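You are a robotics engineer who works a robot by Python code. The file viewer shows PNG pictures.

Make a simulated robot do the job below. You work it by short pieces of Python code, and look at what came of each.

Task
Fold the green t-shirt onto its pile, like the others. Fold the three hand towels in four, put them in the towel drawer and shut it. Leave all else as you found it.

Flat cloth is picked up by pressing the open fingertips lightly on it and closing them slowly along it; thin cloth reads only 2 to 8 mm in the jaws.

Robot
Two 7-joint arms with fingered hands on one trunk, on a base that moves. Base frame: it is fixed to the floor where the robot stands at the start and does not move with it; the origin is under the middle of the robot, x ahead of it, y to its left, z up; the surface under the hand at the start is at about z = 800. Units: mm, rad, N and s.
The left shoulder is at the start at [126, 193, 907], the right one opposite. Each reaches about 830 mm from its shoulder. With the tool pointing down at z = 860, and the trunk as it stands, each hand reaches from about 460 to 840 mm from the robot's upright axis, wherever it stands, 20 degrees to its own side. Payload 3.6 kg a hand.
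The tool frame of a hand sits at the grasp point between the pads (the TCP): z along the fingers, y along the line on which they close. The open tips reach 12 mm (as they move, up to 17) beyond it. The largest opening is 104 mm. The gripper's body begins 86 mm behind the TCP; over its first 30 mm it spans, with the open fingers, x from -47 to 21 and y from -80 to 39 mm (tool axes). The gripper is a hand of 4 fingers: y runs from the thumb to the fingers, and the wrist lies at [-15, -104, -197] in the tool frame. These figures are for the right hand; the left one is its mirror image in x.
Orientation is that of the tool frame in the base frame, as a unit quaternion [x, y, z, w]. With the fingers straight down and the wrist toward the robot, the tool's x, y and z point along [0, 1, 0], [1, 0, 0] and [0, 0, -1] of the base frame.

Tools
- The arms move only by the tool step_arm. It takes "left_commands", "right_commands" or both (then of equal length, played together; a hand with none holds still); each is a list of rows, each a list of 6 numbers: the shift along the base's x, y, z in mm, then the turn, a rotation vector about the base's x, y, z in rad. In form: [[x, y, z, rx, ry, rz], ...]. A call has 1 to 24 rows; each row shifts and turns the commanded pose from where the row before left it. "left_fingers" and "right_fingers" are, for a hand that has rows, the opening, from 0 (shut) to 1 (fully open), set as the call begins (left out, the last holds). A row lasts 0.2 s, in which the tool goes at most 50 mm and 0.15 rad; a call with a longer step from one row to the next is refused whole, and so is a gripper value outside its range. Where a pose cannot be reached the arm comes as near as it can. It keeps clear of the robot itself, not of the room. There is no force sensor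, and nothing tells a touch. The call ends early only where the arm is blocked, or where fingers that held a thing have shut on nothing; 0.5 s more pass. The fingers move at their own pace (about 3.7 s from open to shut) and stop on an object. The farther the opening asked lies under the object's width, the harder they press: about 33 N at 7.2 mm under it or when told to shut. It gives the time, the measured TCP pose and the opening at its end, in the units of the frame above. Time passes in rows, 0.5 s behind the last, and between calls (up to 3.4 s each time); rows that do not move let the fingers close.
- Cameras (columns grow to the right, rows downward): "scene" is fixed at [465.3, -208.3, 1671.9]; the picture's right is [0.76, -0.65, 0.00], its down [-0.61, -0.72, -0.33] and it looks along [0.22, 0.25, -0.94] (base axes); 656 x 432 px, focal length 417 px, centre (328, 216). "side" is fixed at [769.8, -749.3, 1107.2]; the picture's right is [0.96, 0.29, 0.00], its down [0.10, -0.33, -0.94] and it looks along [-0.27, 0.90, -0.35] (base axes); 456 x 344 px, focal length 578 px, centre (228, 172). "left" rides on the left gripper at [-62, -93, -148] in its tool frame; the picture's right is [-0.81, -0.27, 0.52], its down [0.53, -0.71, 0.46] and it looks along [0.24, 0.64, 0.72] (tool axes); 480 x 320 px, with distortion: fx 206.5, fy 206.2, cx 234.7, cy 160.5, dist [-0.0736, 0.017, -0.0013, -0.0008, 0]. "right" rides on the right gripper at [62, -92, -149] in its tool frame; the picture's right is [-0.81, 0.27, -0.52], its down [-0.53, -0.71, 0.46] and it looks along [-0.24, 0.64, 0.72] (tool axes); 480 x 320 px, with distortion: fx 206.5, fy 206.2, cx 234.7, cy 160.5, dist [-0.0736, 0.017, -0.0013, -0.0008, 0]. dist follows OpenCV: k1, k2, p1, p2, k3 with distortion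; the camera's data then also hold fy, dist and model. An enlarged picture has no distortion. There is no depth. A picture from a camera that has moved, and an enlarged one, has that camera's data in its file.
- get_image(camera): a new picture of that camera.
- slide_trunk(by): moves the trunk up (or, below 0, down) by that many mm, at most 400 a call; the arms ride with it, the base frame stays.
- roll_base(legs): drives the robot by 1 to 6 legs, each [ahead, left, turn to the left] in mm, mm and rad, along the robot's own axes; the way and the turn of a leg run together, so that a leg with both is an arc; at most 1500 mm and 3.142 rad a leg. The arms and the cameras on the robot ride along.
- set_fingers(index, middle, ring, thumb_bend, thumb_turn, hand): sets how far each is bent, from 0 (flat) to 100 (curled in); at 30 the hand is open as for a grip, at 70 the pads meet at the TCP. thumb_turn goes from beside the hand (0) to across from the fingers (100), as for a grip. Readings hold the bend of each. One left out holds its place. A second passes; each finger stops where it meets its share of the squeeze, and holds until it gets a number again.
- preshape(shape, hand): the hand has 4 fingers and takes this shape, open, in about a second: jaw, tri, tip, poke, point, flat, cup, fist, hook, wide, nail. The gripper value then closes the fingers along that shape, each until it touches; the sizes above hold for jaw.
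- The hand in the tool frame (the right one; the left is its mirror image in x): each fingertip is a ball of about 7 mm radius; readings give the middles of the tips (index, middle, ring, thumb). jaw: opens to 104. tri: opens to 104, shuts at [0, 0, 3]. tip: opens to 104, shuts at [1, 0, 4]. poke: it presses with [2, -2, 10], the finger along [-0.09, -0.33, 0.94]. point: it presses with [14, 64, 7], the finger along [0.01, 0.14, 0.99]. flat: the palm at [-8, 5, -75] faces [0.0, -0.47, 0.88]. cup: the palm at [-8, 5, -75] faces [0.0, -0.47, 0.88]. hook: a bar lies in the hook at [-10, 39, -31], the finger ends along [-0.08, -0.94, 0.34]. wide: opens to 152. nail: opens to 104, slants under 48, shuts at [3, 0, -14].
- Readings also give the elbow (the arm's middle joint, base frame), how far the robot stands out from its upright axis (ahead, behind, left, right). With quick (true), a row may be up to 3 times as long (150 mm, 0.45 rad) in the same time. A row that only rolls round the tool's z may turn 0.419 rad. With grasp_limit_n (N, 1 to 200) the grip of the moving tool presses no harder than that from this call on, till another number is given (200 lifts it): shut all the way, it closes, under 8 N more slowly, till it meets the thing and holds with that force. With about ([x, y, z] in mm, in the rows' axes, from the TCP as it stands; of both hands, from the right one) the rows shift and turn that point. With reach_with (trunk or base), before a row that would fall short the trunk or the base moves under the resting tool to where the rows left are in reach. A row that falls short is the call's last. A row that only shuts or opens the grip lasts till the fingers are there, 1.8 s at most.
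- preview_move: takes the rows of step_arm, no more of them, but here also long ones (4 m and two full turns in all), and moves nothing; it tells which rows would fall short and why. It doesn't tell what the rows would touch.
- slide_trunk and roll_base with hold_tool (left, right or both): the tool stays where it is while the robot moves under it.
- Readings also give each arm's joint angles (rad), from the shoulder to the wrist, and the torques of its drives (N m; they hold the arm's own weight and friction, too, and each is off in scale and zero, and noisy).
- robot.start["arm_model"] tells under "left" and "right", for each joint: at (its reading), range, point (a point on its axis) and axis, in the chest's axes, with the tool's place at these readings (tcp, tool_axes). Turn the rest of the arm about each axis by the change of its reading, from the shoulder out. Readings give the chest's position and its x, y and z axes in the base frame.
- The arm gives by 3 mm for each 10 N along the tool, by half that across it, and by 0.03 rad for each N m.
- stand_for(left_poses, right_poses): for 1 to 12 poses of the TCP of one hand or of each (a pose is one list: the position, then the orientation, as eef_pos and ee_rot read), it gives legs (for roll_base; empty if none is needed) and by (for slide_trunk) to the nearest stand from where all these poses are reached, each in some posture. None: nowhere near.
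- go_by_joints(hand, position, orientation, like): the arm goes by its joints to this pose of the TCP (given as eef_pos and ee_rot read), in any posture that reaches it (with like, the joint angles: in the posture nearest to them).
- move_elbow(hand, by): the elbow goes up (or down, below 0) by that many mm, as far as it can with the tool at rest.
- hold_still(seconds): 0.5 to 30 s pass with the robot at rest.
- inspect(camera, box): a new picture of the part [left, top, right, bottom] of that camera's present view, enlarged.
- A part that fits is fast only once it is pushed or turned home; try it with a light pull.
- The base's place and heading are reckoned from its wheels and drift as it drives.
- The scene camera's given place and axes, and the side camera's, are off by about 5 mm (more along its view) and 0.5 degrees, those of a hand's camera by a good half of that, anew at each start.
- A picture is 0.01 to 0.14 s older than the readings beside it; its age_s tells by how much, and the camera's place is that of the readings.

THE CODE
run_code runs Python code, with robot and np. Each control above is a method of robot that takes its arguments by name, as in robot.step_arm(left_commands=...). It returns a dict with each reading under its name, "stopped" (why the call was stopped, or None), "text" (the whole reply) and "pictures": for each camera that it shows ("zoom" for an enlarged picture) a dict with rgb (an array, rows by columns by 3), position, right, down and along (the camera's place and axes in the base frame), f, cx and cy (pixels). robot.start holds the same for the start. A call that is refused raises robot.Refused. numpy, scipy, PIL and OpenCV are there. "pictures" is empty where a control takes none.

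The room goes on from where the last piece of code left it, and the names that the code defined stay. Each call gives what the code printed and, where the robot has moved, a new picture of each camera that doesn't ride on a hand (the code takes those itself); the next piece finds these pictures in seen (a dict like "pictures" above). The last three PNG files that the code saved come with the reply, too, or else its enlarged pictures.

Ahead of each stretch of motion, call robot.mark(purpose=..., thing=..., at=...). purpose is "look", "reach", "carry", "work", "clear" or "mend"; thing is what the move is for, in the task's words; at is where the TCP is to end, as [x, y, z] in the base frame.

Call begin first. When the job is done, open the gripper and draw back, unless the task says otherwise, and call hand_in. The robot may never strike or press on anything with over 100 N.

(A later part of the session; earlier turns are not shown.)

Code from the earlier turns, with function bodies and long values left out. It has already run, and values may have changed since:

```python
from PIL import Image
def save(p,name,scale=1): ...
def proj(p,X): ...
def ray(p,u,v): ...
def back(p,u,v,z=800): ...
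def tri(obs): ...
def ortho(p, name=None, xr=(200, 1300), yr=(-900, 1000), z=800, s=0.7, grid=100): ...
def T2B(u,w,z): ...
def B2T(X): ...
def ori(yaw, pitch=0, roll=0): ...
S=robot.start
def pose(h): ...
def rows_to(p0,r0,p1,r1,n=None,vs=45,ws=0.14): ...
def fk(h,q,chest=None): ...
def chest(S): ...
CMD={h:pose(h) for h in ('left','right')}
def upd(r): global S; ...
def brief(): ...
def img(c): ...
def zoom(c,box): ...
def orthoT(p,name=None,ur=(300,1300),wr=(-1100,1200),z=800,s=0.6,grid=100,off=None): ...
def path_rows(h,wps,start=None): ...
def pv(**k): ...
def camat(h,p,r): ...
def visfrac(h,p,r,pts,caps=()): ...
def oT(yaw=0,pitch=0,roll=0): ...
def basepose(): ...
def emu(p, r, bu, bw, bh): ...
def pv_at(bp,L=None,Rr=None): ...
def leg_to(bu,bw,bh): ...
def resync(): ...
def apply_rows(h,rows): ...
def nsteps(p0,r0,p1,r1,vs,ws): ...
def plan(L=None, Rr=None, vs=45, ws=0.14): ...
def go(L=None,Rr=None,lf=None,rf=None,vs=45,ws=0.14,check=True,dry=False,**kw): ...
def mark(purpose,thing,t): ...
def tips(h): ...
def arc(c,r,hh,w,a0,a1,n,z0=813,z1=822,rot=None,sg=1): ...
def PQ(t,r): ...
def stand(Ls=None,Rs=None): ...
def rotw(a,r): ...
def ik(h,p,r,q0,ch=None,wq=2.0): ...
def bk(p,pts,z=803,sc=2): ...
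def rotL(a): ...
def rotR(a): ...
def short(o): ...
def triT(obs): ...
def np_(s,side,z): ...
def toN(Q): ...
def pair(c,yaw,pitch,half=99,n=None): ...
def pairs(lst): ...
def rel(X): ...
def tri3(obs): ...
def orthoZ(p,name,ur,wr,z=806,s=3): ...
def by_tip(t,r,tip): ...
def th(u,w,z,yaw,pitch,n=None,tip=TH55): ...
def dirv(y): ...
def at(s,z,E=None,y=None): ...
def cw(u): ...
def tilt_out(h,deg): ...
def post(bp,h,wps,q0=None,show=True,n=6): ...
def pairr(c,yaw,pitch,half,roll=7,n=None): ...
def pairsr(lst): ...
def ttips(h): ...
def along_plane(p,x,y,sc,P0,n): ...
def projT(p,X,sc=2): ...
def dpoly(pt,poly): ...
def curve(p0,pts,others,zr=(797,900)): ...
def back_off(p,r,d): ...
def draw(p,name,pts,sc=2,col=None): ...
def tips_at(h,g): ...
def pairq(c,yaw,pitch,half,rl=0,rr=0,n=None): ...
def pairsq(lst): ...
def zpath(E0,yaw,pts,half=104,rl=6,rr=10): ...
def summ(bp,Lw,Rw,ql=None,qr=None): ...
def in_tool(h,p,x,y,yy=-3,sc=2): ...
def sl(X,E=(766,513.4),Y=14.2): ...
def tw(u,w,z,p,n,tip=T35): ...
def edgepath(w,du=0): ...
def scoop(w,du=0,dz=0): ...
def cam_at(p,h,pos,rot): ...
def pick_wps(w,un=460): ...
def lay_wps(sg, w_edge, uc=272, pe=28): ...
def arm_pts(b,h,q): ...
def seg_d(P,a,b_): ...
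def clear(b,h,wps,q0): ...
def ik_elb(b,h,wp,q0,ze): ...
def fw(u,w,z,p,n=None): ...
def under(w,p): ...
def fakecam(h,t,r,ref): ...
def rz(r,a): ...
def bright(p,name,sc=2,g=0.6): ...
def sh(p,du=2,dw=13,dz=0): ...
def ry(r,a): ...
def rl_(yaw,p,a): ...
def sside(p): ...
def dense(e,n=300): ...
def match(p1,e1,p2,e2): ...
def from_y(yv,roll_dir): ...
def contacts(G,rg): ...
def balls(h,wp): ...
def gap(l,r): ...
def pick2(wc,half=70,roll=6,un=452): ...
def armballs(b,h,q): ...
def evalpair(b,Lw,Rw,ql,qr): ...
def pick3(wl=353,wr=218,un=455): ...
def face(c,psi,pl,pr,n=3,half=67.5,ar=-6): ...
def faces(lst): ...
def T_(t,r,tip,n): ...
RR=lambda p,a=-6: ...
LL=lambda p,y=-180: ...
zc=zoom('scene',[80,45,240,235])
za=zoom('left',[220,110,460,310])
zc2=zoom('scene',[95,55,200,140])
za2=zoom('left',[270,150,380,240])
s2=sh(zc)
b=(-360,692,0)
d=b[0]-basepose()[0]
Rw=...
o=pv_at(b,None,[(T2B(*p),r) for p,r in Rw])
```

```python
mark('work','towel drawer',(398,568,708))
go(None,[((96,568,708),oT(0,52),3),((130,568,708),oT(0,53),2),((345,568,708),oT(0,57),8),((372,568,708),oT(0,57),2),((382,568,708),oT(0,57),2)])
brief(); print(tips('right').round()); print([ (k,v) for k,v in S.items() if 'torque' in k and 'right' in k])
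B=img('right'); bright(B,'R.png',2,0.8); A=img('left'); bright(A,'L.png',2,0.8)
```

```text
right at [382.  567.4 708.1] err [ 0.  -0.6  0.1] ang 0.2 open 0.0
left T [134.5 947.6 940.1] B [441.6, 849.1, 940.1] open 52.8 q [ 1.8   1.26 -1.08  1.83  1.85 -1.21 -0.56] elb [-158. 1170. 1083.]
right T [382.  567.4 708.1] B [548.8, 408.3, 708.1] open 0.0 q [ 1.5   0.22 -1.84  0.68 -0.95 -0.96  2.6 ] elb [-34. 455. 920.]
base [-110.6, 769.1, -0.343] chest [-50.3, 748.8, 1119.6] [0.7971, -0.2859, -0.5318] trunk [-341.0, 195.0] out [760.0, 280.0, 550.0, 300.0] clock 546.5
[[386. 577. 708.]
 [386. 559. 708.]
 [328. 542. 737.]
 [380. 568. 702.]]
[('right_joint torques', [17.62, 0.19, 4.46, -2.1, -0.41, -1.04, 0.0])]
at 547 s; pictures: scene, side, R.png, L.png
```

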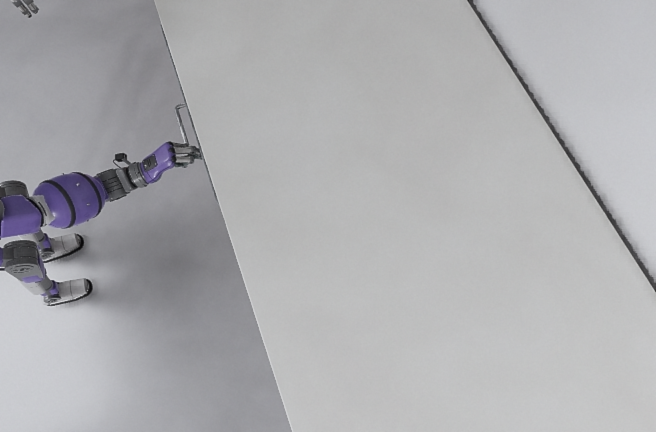

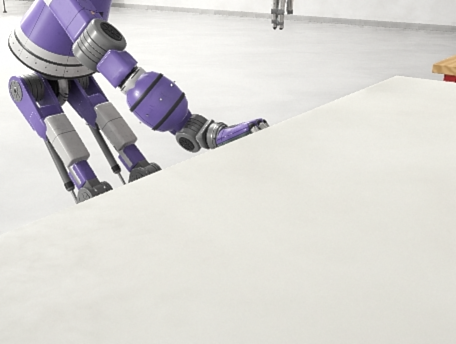

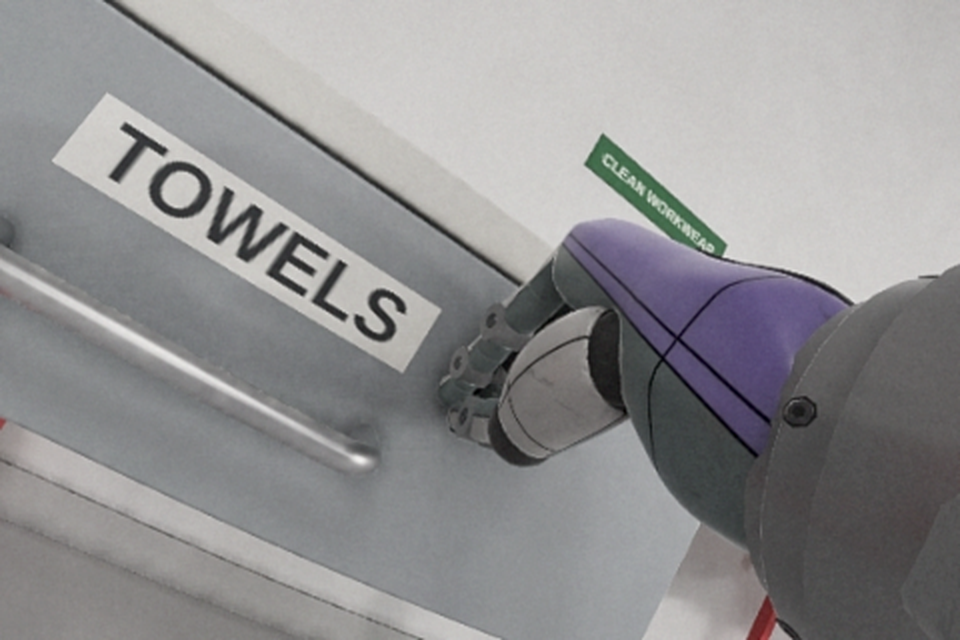

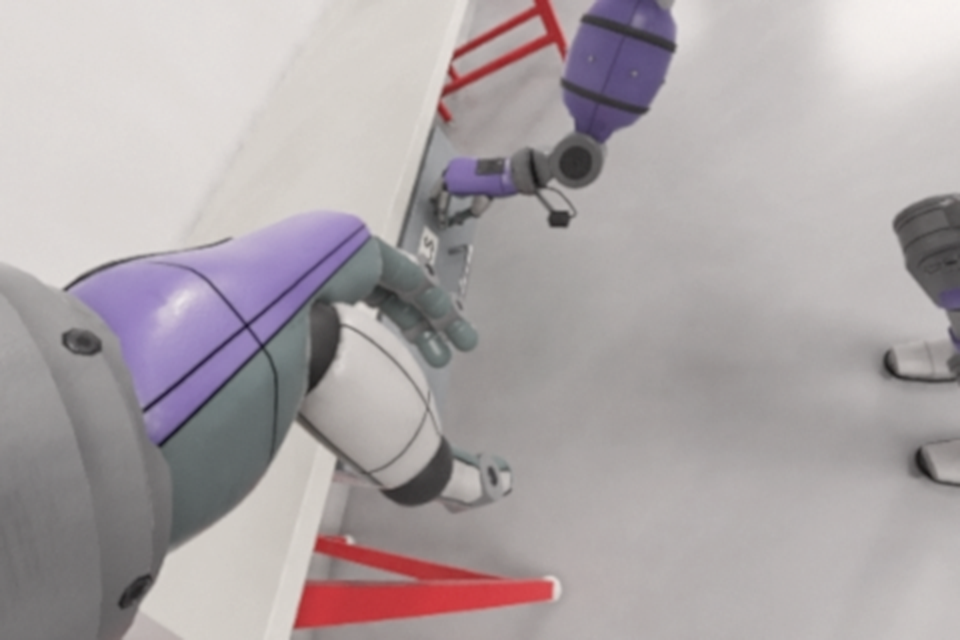

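```python
def bar_u():
    z=sh(zoom('scene',[155,85,225,175])); return z
for u,n in ((397,3),(402,2),(406,2),(409,2)):
    go(None,[((u,568,708),oT(0,57),n)])
    e=B2T(pose('right')[0]-CMD['right'][0]); print(u,e.round(1),ttips('right')[:2].tolist(),S['right_joint torques'])
    if e[0]<-1.8: break
z=bar_u(); bright(z,'zc.png',2,0.8); B=img('right'); bright(B,'R.png',2,0.8)
```

```text
right at [397.6 566.9 707.8] err [ 0.6 -1.1 -0.2] ang 0.2 open 0.0
397 [ 0.6 -1.1 -0.2] [[9.1, 2.5, 2.9], [-8.9, 2.0, 3.6]] [15.59, -0.55, 3.1, -1.44, -0.29, -1.05, -0.02]
right at [401.1 567.1 707.6] err [-0.9 -0.9 -0.4] ang 0.2 open 0.0
402 [-0.9 -0.9 -0.4] [[8.8, 0.9, 4.9], [-8.9, 2.0, 3.6]] [17.26, -0.31, 3.0, -1.61, -0.22, -0.97, -0.03]
right at [403.2 567.9 707.9] err [-2.8 -0.1 -0.1] ang 0.3 open 0.0
406 [-2.8 -0.1 -0.1] [[8.2, -0.1, 3.0], [-9.2, -0.3, 2.3]] [18.45, -0.82, 2.19, -3.37, 0.03, -0.18, -0.11]
at 549 s; pictures: scene, side, zc.png, R.png
```

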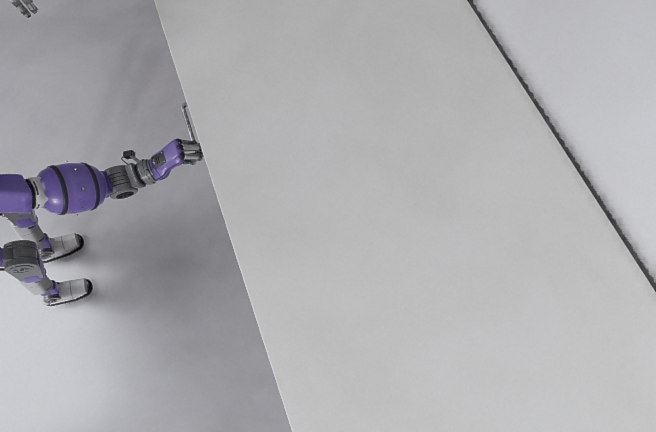

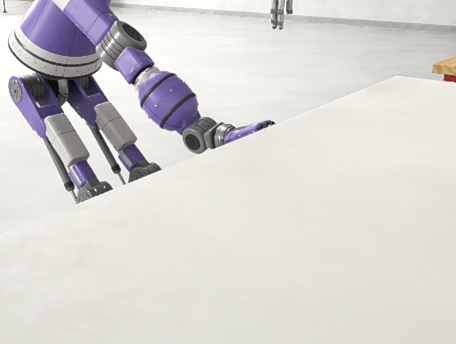

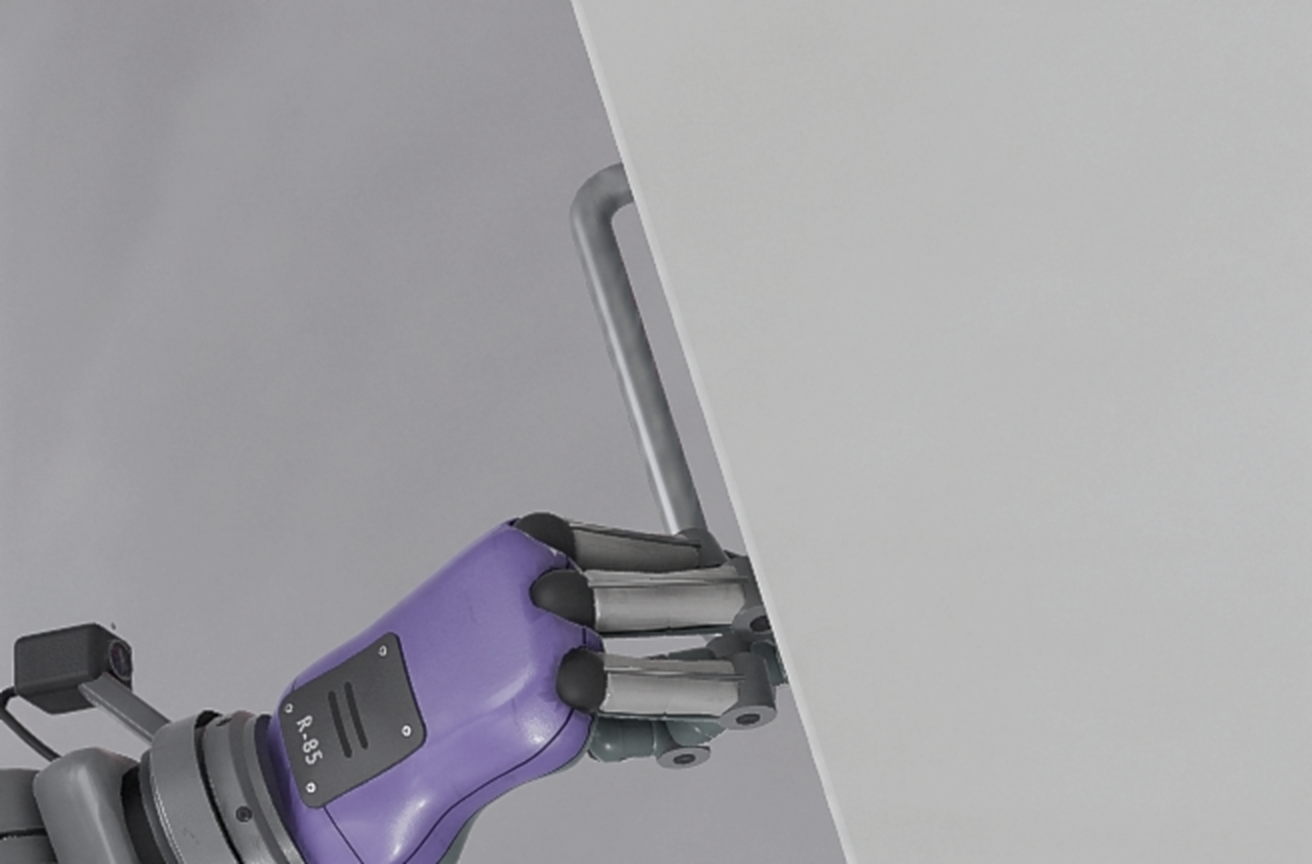

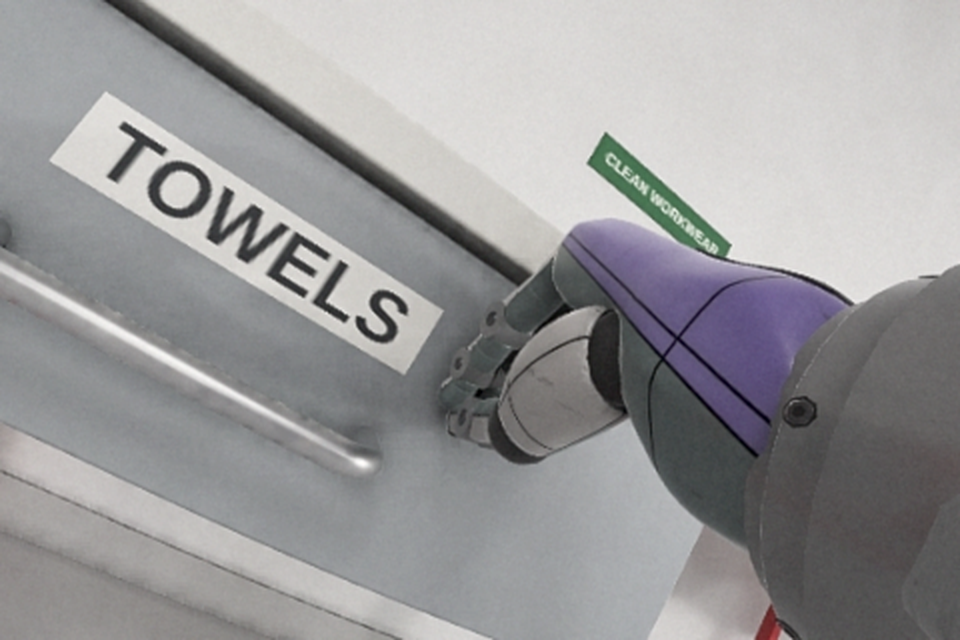

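```python
mark('clear','towel drawer',(200,480,860))
go(None,[((375,568,708),oT(0,57),2),((290,545,760),oT(0,45),4),((200,480,860),oT(0,30),5),((200,480,860),oT(0,30),6)],rf=1.0)
brief()
s0=robot.start['pictures']['scene']; s1=img('scene')
a=np.asarray(s0['rgb'])[85:175,155:225]; c=np.asarray(s1['rgb'])[85:175,155:225]
Image.fromarray(np.hstack([a,c]).astype('uint8')).resize((140*8,90*8),Image.LANCZOS).save('cmp.png')
z=sh(zoom('scene',[155,85,225,175])); bright(z,'zc.png',2,0.8)
save(s0,'start.png',2)
```

```text
right at [199.8 479.  859.5] err [-0.2 -1.  -0.5] ang 0.2 open 100.5
left T [134.6 947.4 940.1] B [441.7, 848.9, 940.1] open 52.8 q [ 1.8   1.26 -1.08  1.83  1.85 -1.2  -0.56] elb [-158. 1170. 1083.]
right T [199.8 479.  859.5] B [347.6, 385.4, 859.5] open 100.5 q [ 1.86  1.13 -1.75  2.22 -0.03 -1.07  1.66] elb [-130.  226. 1063.]
base [-110.6, 769.1, -0.343] chest [-50.4, 748.6, 1120.1] [0.7974, -0.286, -0.5314] trunk [-341.0, 195.0] out [620.0, 280.0, 550.0, 530.0] clock 552.9
at 553 s; pictures: scene, side, cmp.png, zc.png, start.png
```

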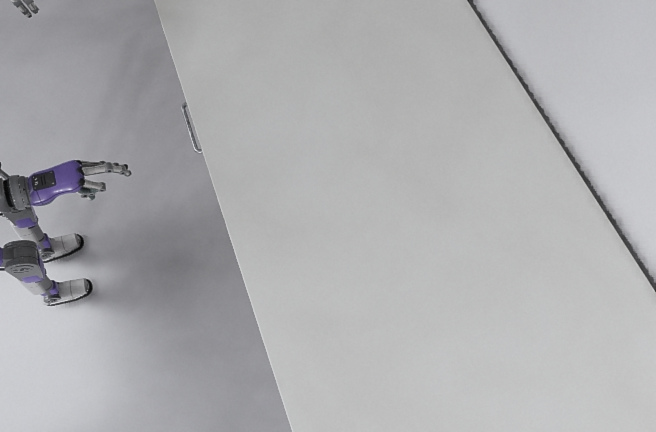

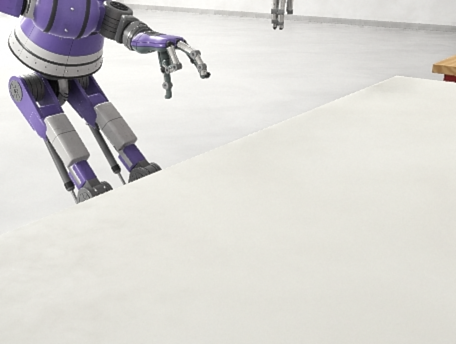

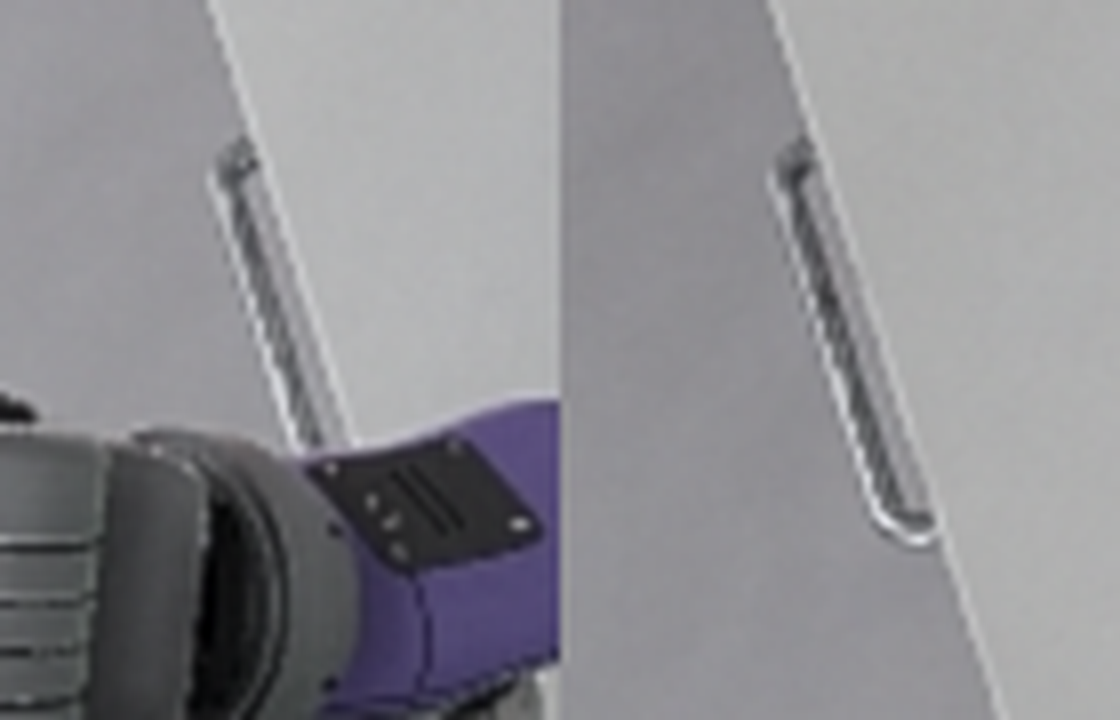

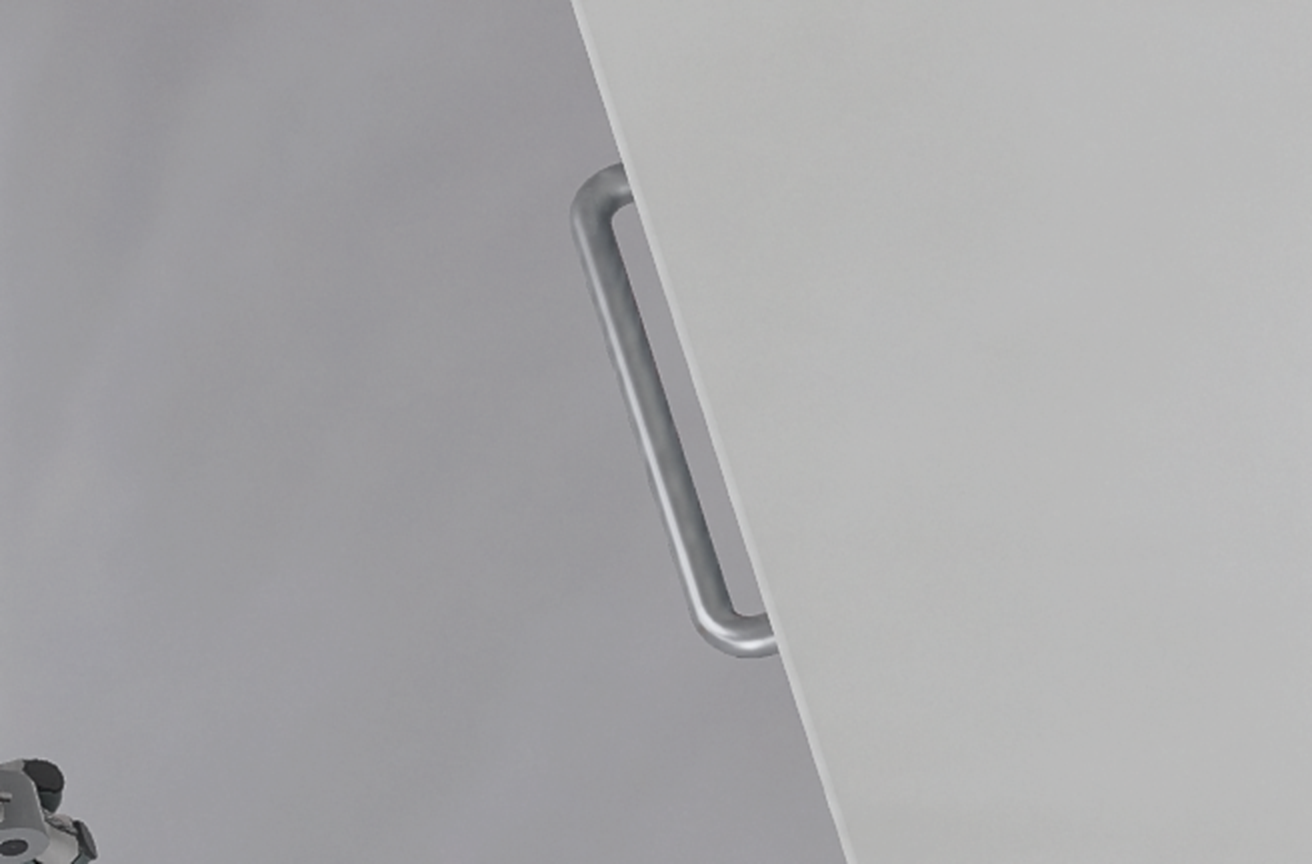

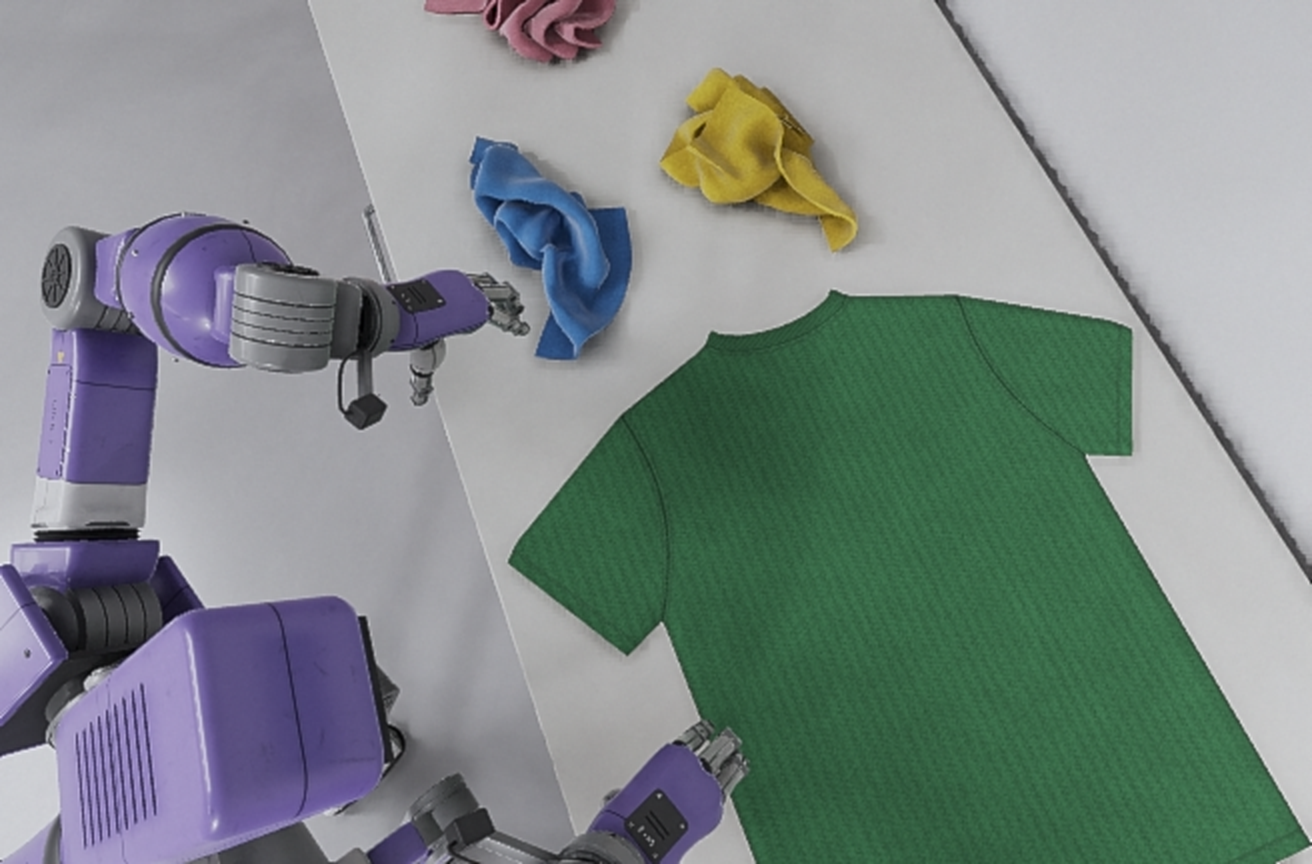

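```python
mark('clear','towel drawer',tuple(B2T(pose('left')[0])))
r=upd(robot.step_arm(left_commands=[[0,0,0,0,0,0]],left_fingers=1.0)); brief()
A=img('left'); B=img('right'); bright(A,'L.png',2,0.9); bright(B,'R.png',2,0.9)
print(projT(A,[(600,-810,830)]),projT(B,[(600,-810,830)]))
```

```text
left T [134.6 947.4 940. ] B [441.7, 848.9, 940.0] open 101.0 q [ 1.8   1.26 -1.08  1.83  1.85 -1.2  -0.56] elb [-158. 1170. 1083.]
right T [199.9 479.1 859.5] B [347.7, 385.5, 859.5] open 100.5 q [ 1.86  1.13 -1.75  2.22 -0.03 -1.07  1.66] elb [-130.  226. 1063.]
base [-110.6, 769.1, -0.343] chest [-50.3, 748.6, 1120.1] [0.7974, -0.286, -0.5314] trunk [-341.0, 195.0] out [620.0, 280.0, 550.0, 530.0] clock 554.3
[[ 440.8614683  -120.11919738]] [[953.26639895 598.04156611]]
at 554 s; pictures: scene, side, L.png, R.png
```

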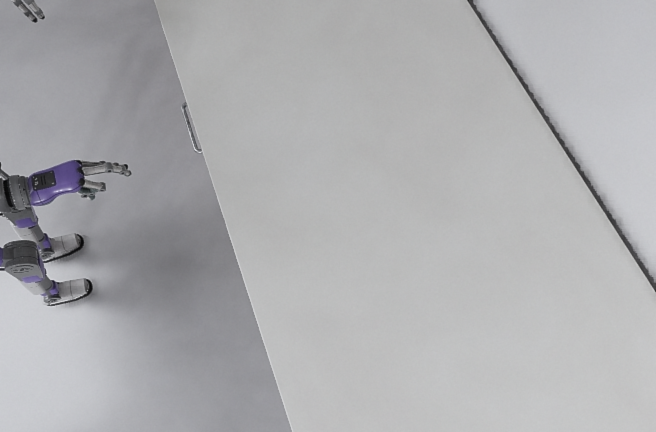

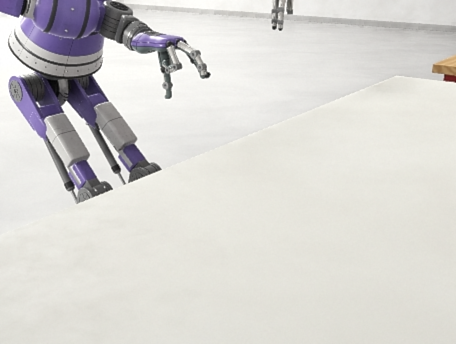

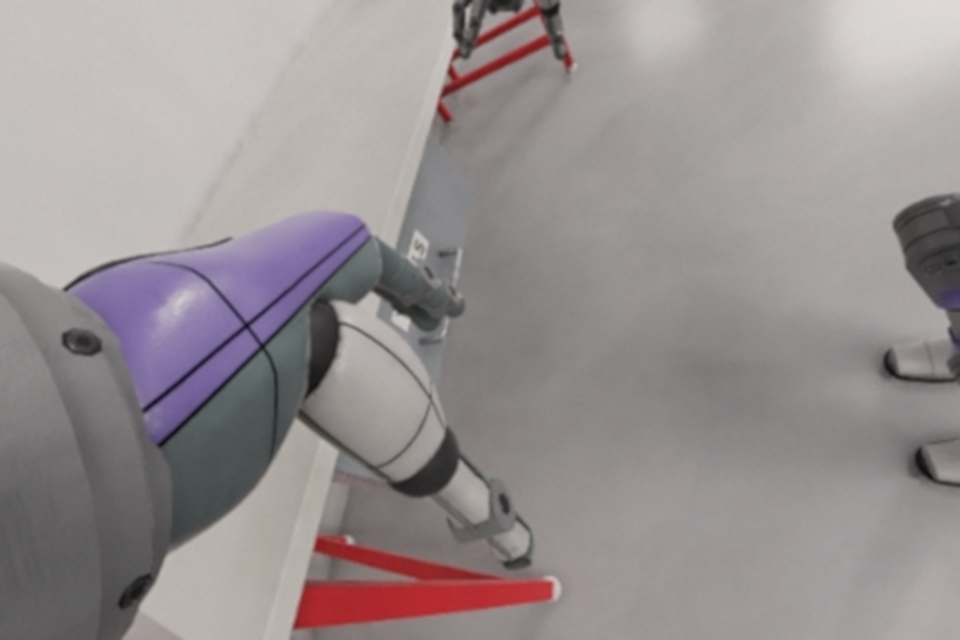

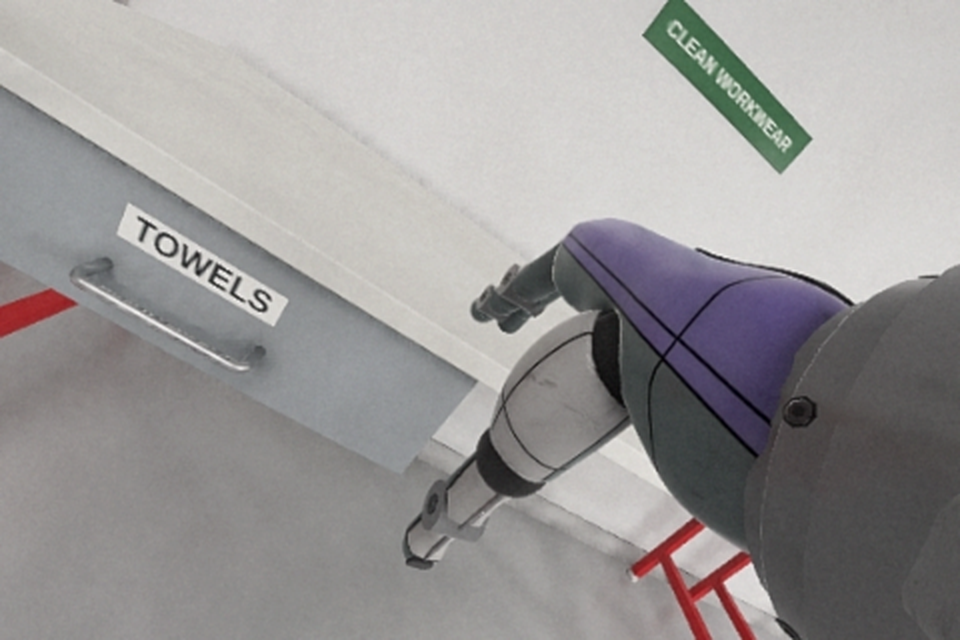

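Request:
hand_in()

```text
Handed in.
```

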